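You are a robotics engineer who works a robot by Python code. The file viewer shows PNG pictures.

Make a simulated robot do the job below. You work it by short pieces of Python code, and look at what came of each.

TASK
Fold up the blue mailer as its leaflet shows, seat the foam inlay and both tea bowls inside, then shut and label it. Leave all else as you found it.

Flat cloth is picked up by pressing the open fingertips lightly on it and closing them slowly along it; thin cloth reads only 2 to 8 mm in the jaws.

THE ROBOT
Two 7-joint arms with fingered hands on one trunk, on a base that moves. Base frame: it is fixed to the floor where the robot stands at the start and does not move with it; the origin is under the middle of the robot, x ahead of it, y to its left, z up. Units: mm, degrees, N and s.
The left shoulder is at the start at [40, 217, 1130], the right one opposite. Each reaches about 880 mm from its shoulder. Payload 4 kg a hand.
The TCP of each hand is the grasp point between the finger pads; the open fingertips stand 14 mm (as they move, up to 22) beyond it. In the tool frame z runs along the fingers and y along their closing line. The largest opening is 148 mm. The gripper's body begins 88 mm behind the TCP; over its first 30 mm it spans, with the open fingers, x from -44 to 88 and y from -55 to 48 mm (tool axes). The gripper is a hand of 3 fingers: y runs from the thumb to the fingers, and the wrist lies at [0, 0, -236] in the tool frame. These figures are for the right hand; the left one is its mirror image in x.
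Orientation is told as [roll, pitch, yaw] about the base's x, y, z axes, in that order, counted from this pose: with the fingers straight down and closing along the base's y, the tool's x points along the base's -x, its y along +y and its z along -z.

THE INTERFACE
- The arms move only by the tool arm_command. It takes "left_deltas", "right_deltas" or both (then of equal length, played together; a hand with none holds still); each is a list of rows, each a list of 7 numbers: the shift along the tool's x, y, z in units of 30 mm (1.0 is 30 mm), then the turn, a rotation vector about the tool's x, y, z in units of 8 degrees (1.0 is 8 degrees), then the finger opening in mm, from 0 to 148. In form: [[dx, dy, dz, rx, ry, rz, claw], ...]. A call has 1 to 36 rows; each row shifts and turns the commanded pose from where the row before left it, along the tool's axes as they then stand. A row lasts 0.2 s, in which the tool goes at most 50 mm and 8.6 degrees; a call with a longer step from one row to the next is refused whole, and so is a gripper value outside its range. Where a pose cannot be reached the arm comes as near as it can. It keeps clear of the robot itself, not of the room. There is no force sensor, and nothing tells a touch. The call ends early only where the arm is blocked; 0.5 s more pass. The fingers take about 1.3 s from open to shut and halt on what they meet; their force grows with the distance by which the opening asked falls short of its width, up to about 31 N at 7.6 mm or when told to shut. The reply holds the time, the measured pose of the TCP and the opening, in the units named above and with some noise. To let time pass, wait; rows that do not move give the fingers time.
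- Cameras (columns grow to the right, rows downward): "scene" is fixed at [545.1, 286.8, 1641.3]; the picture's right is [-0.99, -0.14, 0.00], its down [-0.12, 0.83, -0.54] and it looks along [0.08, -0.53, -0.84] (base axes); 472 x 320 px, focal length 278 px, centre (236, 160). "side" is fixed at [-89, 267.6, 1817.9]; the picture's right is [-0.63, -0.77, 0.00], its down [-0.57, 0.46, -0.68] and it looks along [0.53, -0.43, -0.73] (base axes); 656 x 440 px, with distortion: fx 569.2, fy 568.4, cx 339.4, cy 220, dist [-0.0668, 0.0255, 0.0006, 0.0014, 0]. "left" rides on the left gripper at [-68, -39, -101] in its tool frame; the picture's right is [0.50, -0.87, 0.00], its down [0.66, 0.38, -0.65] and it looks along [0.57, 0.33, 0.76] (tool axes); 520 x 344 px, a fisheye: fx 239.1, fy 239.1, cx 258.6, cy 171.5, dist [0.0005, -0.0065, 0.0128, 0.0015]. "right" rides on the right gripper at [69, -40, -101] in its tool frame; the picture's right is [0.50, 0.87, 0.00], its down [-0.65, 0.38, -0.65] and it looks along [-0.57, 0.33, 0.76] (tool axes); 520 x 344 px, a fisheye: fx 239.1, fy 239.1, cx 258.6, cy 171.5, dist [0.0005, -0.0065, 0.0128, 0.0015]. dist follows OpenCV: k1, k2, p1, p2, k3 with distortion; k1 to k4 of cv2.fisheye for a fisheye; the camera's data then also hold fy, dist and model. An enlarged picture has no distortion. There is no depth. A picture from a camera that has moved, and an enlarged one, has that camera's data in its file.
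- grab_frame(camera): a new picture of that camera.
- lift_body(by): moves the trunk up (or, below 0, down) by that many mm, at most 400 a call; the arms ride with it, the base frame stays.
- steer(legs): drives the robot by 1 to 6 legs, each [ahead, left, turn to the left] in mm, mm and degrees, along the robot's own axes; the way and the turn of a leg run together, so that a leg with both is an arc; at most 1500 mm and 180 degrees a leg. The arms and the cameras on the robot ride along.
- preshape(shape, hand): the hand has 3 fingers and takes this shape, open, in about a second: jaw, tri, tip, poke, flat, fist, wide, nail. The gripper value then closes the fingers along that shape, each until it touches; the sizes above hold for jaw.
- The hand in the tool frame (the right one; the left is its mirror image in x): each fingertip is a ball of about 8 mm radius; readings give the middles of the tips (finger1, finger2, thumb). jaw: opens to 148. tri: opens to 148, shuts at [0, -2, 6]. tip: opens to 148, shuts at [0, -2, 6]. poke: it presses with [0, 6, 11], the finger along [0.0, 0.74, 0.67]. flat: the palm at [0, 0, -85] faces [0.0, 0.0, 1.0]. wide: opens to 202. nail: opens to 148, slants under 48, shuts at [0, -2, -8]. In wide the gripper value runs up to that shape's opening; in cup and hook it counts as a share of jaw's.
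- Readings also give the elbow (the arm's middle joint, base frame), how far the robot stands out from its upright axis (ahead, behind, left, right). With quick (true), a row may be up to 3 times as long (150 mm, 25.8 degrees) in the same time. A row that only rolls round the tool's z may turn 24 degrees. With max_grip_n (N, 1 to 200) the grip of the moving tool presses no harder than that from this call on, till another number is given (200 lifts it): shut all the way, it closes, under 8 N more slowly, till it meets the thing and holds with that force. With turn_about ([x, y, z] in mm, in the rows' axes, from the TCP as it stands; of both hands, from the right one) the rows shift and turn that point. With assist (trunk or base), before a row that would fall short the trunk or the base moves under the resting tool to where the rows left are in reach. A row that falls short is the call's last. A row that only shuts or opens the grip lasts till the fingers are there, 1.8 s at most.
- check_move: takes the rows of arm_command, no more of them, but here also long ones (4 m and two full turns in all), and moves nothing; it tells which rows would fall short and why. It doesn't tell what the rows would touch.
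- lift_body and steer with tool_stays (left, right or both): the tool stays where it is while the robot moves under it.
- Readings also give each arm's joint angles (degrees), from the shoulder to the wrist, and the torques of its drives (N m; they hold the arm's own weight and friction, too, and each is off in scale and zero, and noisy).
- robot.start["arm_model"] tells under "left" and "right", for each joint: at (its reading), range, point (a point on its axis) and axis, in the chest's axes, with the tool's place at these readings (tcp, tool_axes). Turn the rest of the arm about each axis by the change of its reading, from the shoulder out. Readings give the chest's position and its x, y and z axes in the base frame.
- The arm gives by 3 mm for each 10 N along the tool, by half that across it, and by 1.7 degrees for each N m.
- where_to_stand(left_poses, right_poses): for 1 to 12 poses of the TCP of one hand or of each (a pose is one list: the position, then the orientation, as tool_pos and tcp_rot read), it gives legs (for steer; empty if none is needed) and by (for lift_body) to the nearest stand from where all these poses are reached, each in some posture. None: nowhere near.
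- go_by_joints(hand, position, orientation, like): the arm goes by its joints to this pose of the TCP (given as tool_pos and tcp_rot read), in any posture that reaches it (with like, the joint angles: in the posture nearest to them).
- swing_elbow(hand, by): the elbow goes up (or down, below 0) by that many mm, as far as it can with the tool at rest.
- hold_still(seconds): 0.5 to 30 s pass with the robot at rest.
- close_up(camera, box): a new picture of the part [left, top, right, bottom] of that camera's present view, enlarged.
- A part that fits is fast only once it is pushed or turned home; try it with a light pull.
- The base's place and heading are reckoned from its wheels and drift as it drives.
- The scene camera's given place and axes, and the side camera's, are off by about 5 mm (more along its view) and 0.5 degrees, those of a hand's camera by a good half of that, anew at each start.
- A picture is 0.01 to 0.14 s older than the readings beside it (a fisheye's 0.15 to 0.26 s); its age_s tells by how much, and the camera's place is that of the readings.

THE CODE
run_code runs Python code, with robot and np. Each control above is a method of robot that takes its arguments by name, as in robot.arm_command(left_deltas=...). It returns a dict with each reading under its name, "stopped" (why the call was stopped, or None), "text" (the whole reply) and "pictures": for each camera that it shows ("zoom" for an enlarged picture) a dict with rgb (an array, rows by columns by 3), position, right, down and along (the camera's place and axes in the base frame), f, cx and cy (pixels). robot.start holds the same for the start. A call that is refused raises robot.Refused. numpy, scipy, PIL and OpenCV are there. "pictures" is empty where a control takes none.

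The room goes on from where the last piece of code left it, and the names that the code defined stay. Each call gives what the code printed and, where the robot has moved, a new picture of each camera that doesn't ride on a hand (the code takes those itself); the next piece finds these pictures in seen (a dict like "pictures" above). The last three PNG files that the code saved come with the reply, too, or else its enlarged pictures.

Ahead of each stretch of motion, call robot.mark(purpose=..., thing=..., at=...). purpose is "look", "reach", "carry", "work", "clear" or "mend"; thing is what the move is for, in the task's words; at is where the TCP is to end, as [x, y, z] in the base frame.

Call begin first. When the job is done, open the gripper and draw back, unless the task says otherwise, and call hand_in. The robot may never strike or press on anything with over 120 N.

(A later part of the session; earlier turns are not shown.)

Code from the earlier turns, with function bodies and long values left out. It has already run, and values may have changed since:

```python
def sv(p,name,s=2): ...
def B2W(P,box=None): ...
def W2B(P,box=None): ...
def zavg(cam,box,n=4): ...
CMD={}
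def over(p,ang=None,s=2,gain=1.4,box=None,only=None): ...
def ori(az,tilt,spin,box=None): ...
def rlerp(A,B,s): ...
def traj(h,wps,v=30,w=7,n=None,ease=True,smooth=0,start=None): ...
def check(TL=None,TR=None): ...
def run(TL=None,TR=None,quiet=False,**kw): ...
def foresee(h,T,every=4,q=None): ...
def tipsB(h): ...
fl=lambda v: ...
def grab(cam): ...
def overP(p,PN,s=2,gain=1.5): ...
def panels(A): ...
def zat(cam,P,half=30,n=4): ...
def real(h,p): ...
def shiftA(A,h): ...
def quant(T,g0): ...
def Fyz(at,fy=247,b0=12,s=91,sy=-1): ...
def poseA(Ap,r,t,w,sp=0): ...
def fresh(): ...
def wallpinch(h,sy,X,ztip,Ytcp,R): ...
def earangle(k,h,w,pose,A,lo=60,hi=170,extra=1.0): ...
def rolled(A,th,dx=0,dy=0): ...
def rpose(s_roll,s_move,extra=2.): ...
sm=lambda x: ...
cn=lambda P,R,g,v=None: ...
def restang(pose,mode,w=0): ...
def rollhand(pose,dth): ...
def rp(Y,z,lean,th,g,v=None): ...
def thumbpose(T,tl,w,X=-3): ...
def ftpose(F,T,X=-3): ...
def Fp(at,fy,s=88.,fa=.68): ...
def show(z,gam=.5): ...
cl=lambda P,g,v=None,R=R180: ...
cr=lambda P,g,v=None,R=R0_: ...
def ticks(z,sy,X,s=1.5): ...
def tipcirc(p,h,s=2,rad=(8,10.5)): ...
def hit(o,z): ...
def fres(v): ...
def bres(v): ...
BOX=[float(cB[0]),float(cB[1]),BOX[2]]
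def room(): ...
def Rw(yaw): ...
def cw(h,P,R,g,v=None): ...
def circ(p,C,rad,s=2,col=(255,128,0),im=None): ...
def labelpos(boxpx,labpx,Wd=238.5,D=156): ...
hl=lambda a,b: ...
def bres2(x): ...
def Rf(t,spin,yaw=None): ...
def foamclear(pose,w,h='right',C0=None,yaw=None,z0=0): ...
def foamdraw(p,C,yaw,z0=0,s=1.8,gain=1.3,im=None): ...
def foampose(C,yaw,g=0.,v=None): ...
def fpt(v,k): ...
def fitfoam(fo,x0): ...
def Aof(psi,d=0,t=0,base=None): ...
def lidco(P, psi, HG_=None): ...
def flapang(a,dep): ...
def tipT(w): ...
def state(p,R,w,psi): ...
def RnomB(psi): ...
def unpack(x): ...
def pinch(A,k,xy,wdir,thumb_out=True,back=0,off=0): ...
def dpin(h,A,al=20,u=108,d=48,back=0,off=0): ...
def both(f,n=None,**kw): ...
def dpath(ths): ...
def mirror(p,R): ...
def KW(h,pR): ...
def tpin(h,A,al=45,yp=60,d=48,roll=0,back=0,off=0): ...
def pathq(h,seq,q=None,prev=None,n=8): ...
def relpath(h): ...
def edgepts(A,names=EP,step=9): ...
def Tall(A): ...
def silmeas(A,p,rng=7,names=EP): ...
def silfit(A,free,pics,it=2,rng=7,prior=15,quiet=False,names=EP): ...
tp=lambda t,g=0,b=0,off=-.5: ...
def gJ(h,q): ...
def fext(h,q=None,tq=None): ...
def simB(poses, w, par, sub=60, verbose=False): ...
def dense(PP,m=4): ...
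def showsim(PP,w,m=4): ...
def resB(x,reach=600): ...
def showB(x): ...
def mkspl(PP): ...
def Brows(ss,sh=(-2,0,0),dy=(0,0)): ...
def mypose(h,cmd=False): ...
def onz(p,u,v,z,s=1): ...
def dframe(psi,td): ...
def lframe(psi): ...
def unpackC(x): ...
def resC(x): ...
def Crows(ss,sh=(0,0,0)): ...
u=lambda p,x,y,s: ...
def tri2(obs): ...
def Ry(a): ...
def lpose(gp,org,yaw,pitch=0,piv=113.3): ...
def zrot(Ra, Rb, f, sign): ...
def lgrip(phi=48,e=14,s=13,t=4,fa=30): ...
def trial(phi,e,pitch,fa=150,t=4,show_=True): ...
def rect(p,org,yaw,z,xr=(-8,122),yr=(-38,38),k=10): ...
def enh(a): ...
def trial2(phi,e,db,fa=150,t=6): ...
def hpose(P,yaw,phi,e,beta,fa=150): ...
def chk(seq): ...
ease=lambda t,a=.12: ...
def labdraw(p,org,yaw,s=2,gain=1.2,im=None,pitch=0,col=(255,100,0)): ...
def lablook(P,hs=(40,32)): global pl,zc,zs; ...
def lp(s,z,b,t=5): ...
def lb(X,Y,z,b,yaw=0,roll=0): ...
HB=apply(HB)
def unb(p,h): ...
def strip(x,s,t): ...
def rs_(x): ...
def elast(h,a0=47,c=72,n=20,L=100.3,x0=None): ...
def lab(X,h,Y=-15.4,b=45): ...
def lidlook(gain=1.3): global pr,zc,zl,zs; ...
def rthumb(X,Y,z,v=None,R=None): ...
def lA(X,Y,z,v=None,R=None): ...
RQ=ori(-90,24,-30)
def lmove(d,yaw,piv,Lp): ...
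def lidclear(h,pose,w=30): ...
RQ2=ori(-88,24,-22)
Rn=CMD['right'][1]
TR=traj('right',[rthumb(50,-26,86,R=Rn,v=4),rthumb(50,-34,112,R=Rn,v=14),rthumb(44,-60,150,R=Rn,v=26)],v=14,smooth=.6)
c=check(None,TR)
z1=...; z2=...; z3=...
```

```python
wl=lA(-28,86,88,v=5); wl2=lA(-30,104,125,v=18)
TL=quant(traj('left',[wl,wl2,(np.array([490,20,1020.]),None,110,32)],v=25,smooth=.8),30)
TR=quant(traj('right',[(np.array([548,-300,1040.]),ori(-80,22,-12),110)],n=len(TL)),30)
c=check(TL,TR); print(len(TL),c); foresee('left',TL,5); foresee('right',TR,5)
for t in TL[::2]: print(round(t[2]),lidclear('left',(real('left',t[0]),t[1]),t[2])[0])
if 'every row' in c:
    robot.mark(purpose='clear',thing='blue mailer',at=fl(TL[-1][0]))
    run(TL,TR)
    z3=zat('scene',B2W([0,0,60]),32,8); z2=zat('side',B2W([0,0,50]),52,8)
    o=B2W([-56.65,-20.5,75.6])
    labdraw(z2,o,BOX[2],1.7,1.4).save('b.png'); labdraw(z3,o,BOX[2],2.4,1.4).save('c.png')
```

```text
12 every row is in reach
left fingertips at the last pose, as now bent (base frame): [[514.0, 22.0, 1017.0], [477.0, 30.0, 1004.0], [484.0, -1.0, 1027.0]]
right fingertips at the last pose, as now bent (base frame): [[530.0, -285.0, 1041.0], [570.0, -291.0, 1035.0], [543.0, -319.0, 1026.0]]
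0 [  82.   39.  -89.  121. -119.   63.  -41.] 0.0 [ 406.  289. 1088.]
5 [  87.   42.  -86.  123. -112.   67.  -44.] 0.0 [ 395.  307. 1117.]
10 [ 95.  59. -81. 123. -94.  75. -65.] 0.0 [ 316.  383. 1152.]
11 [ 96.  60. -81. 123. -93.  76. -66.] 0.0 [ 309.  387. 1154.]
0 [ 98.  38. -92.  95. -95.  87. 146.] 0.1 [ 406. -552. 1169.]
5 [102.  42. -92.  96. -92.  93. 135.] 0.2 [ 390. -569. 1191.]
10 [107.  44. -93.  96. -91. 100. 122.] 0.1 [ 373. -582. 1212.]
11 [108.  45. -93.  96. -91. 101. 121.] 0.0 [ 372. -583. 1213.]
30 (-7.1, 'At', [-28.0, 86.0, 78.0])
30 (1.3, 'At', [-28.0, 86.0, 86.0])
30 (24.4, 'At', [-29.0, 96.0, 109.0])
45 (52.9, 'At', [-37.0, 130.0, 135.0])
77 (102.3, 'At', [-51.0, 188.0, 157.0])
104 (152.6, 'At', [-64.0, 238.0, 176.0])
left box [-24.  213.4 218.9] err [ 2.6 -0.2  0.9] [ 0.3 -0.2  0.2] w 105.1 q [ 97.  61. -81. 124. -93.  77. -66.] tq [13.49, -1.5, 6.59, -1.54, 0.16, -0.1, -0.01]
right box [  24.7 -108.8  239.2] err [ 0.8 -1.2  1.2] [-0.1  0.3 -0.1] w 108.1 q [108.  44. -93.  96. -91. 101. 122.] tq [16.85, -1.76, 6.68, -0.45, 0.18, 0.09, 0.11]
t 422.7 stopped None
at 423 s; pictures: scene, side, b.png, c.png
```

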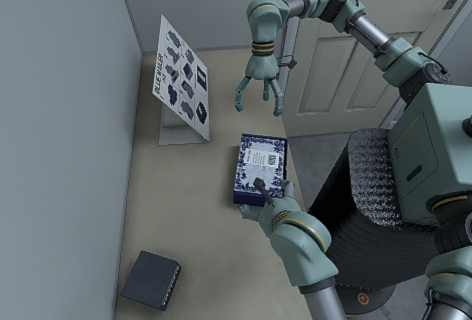

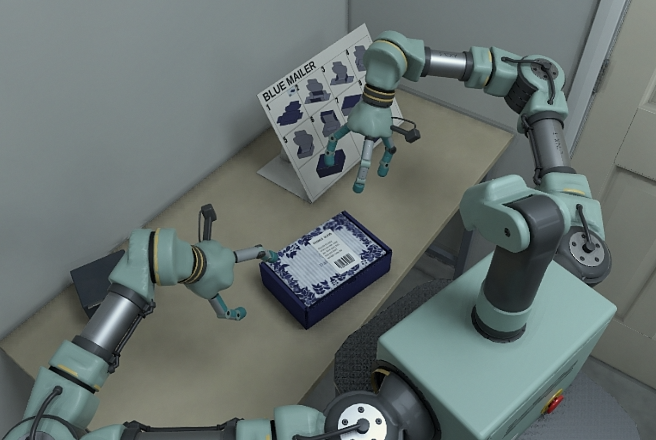

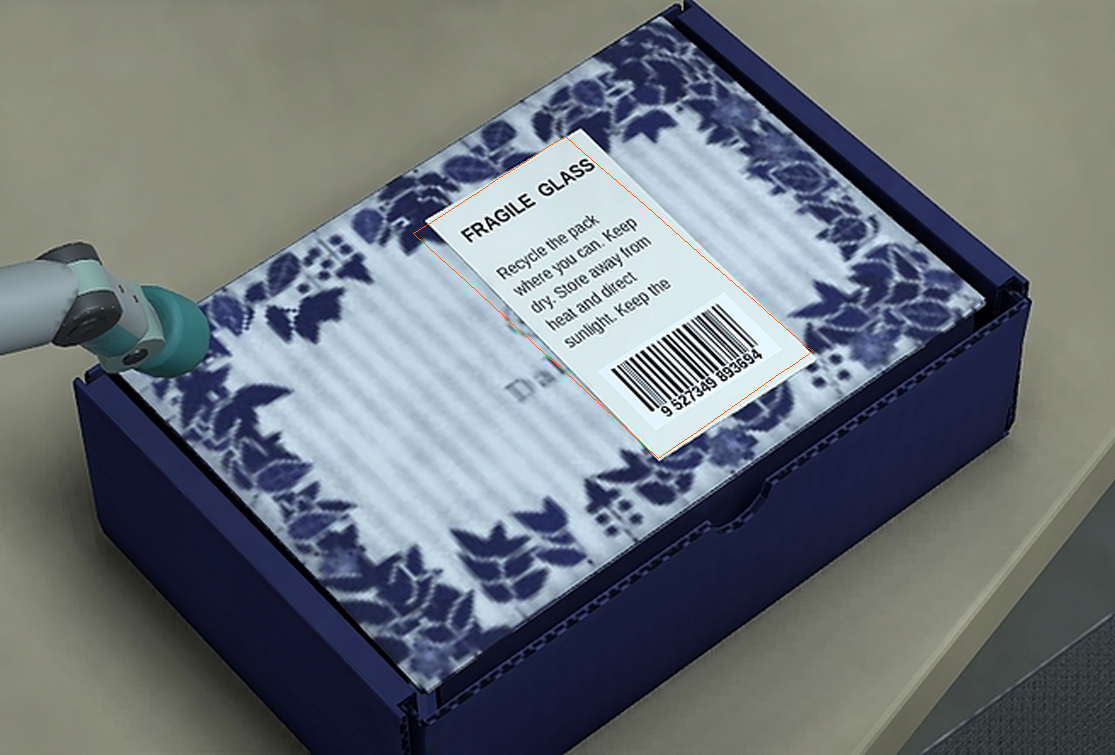

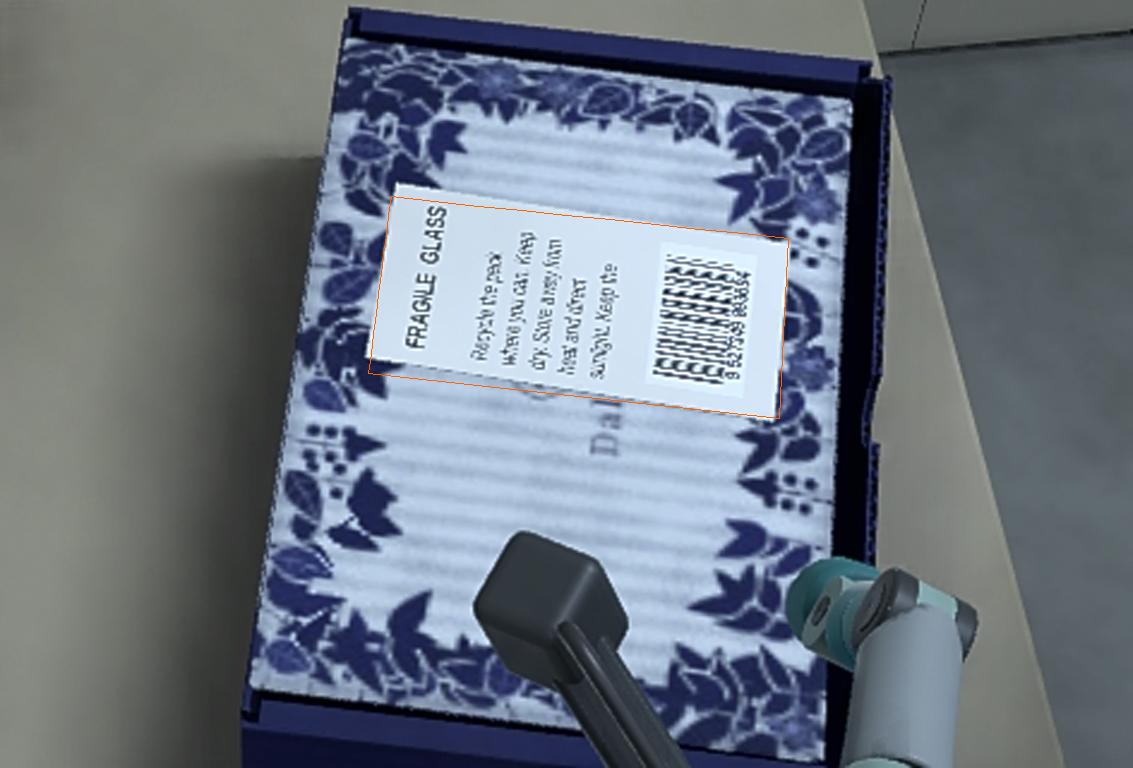

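```python
print(HB)
PN=panels(HB)
for n,P in PN.items():
    if n in('lid','tuck','front','back'): print(n,np.round(P,1).tolist())
st=robot.start['pictures']
a=np.vstack([np.hstack([st['side']['rgb'],grab('side')['rgb']]),np.pad(np.hstack([st['scene']['rgb'],grab('scene')['rgb']]),((0,0),(0,2*656-2*472),(0,0)))])
sv(a,'a.png',1.2)
sv(over(grab('right'),False,2.2,1.2),'b.png',1); sv(over(grab('left'),False,2.2,1.2),'c.png',1)
```

```text
{'front': np.float64(84.83428548209793), 'back': 89.5, 'lid': 90.5, 'tuck': 86, 'eBL': 90, 'eFL': 90, 'eBR': 90, 'eFR': 90, 'sR': 90, 'aR': 90, 'bR': 90, 'sL': 90, 'aL': 90, 'bL': 90, 'dL': 88, 'dR': 88}
front [[-76.5, 114.5, 1.2], [-83.0, 114.5, 73.5], [-83.0, -114.5, 73.5], [-76.5, -114.5, 1.2]]
back [[76.5, 114.5, 1.2], [77.1, 114.5, 73.7], [77.1, -114.5, 73.7], [76.5, -114.5, 1.2]]
lid [[77.1, 106.5, 74.2], [-71.4, 106.5, 74.2], [-71.4, -106.5, 74.2], [77.1, -106.5, 74.2]]
tuck [[-71.4, 103.0, 74.2], [-74.9, 103.0, 24.4], [-75.7, 96.0, 12.4], [-76.0, 83.0, 7.4], [-76.0, -83.0, 7.4], [-75.7, -96.0, 12.4], [-74.9, -103.0, 24.4], [-71.4, -103.0, 74.2]]
at 423 s; pictures: a.png, b.png, c.png
```

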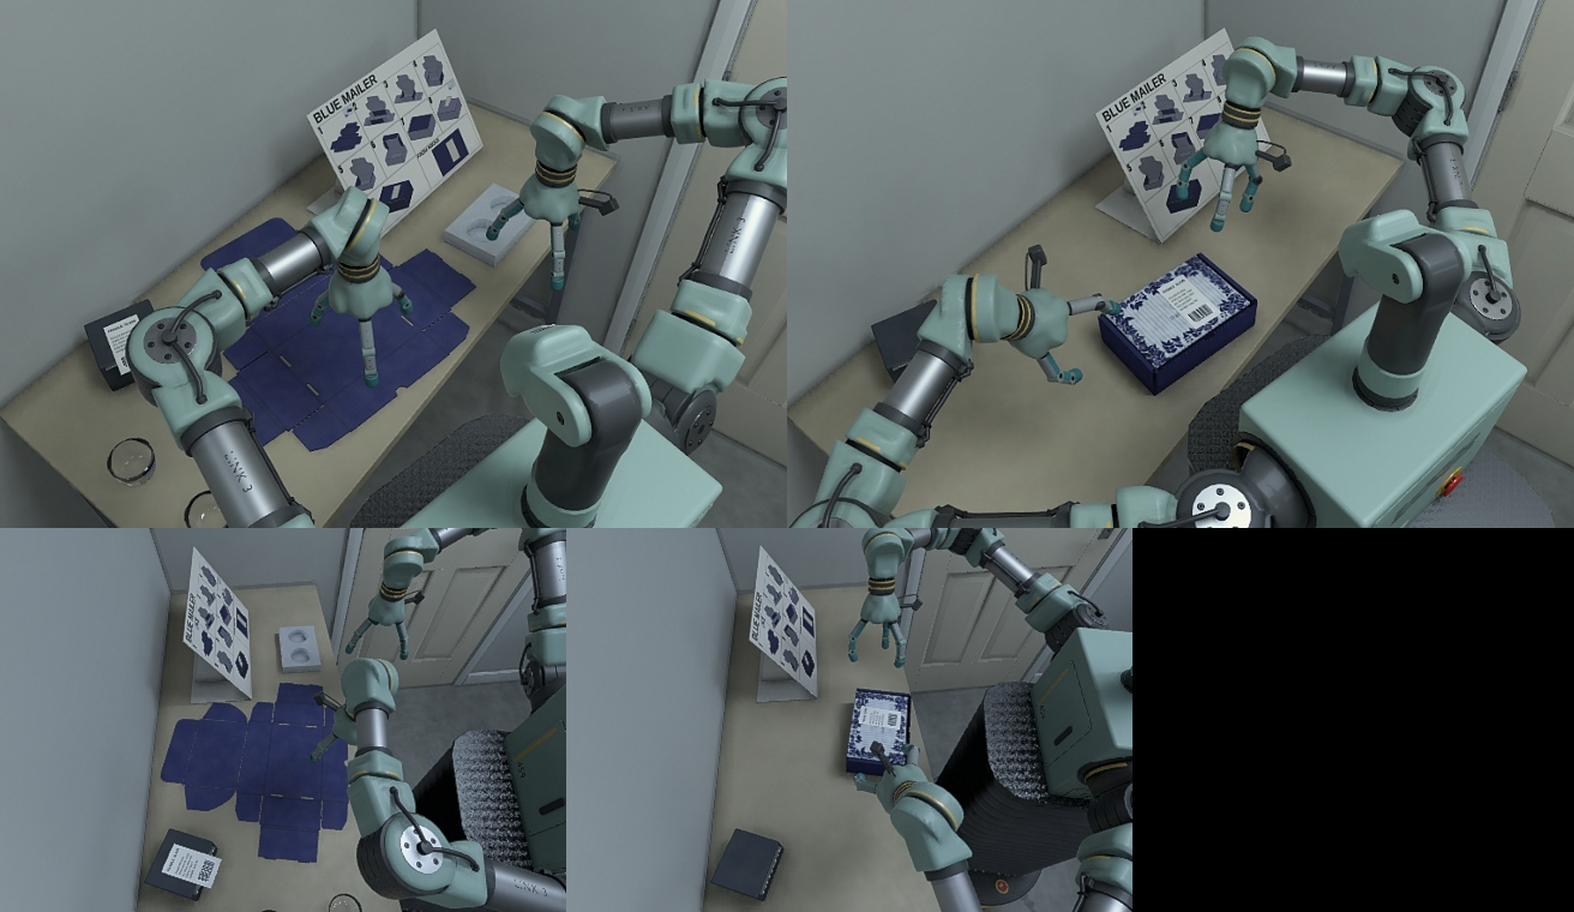

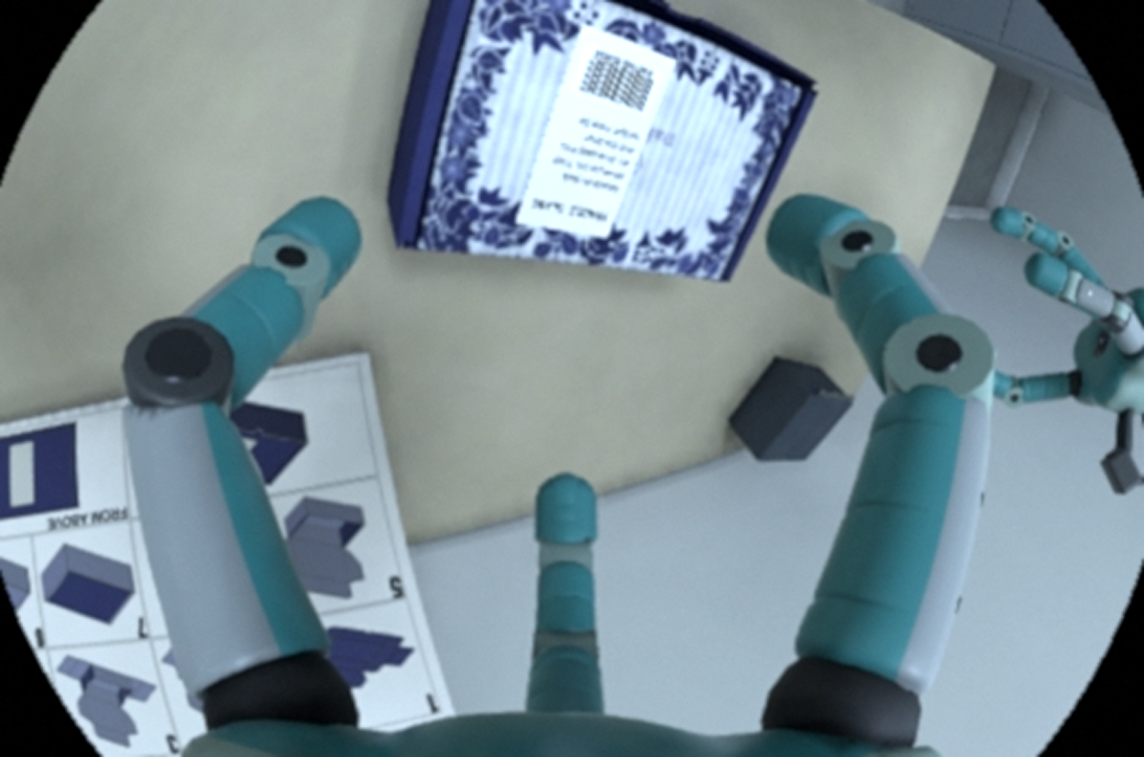

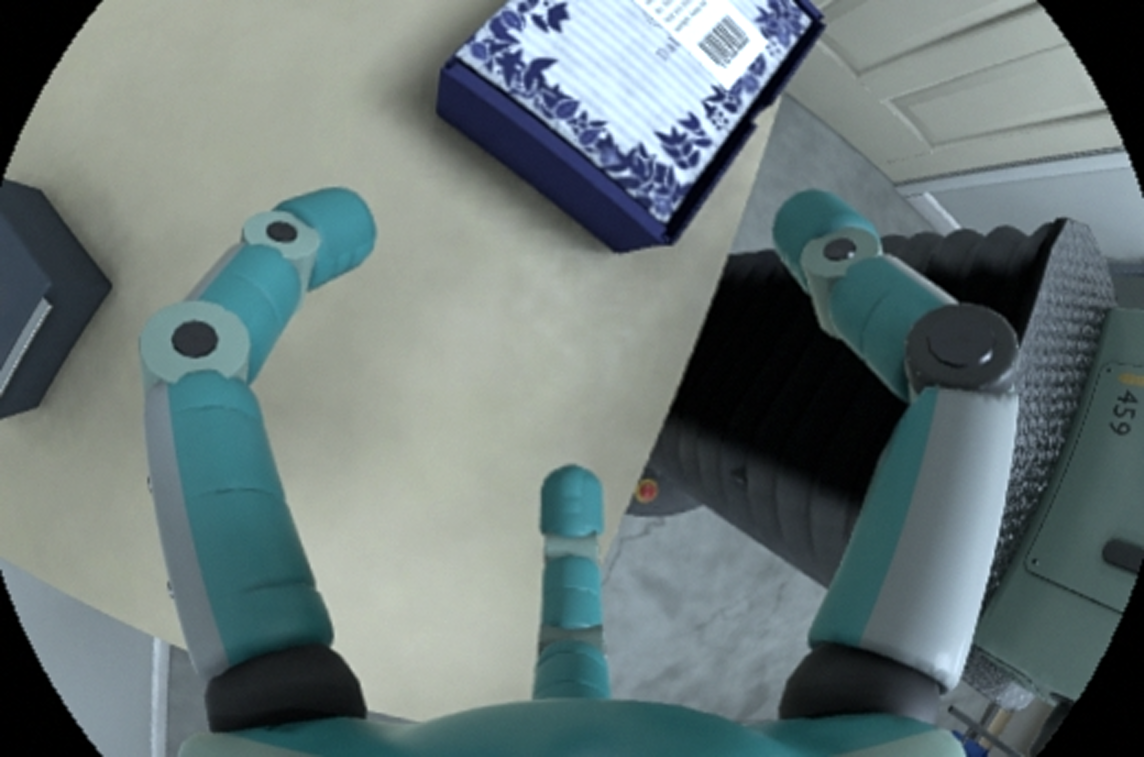

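```python
ps=zat('scene',B2W([0,0,50]),40,6); pd=zat('side',B2W([0,0,40]),58,6)
A2=silfit(HB,['front','back','lid'],[ps,pd],names=['front','sL','sR','aL','aR','lid'])
for n,(a,b) in dict(farL=((370,358),(426,220)),farR=((396,183),(583,129)),nearR=((788,239),(816,358)),nearL=((776,418),(659,460))).items():
    X,e=tri2([u(z3,*a,2.4),u(z2,*b,1.7)]); print(n,W2B(X),round(e,1))
sv(overP(pd,panels(A2),1.7,1.7),'a.png',1)
zr=zavg('right',[0,170,70,250],4); sv(zr,'b.png',1.2)
```

```text
{'front': 84.9, 'back': 90.7, 'lid': 90.5} n [70, 99] med 0.18
farL [56.8  4.9 77.4] 0.5
farR [ 55.8 -56.7  74.6] 0.4
nearR [-57.  -52.2  72.2] 0.5
nearL [-55.9   8.5  73.5] 0.3
at 423 s; pictures: a.png, b.png
```

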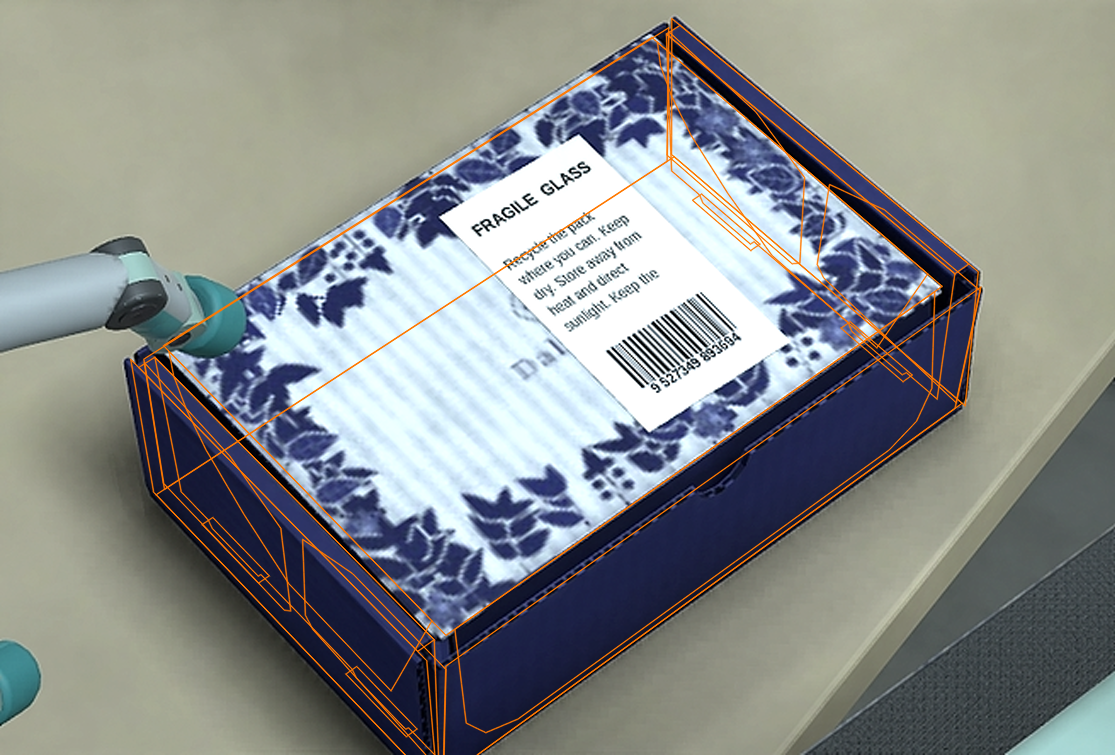

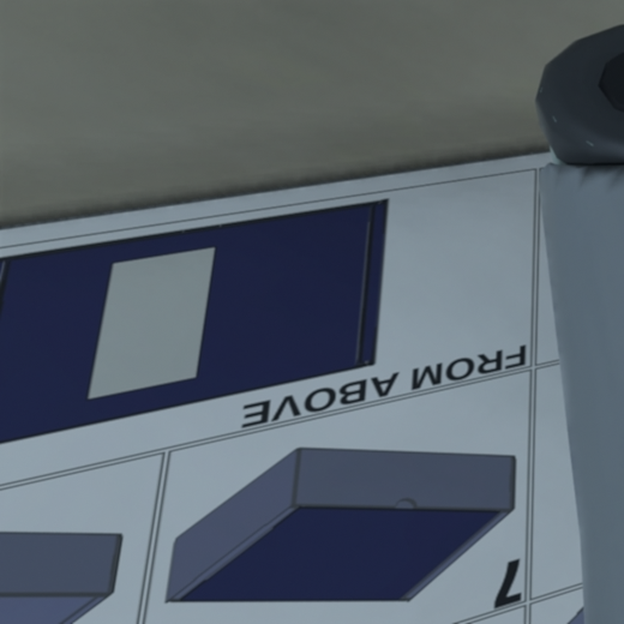

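Request:
hand_in()

```text
Handed in.
```

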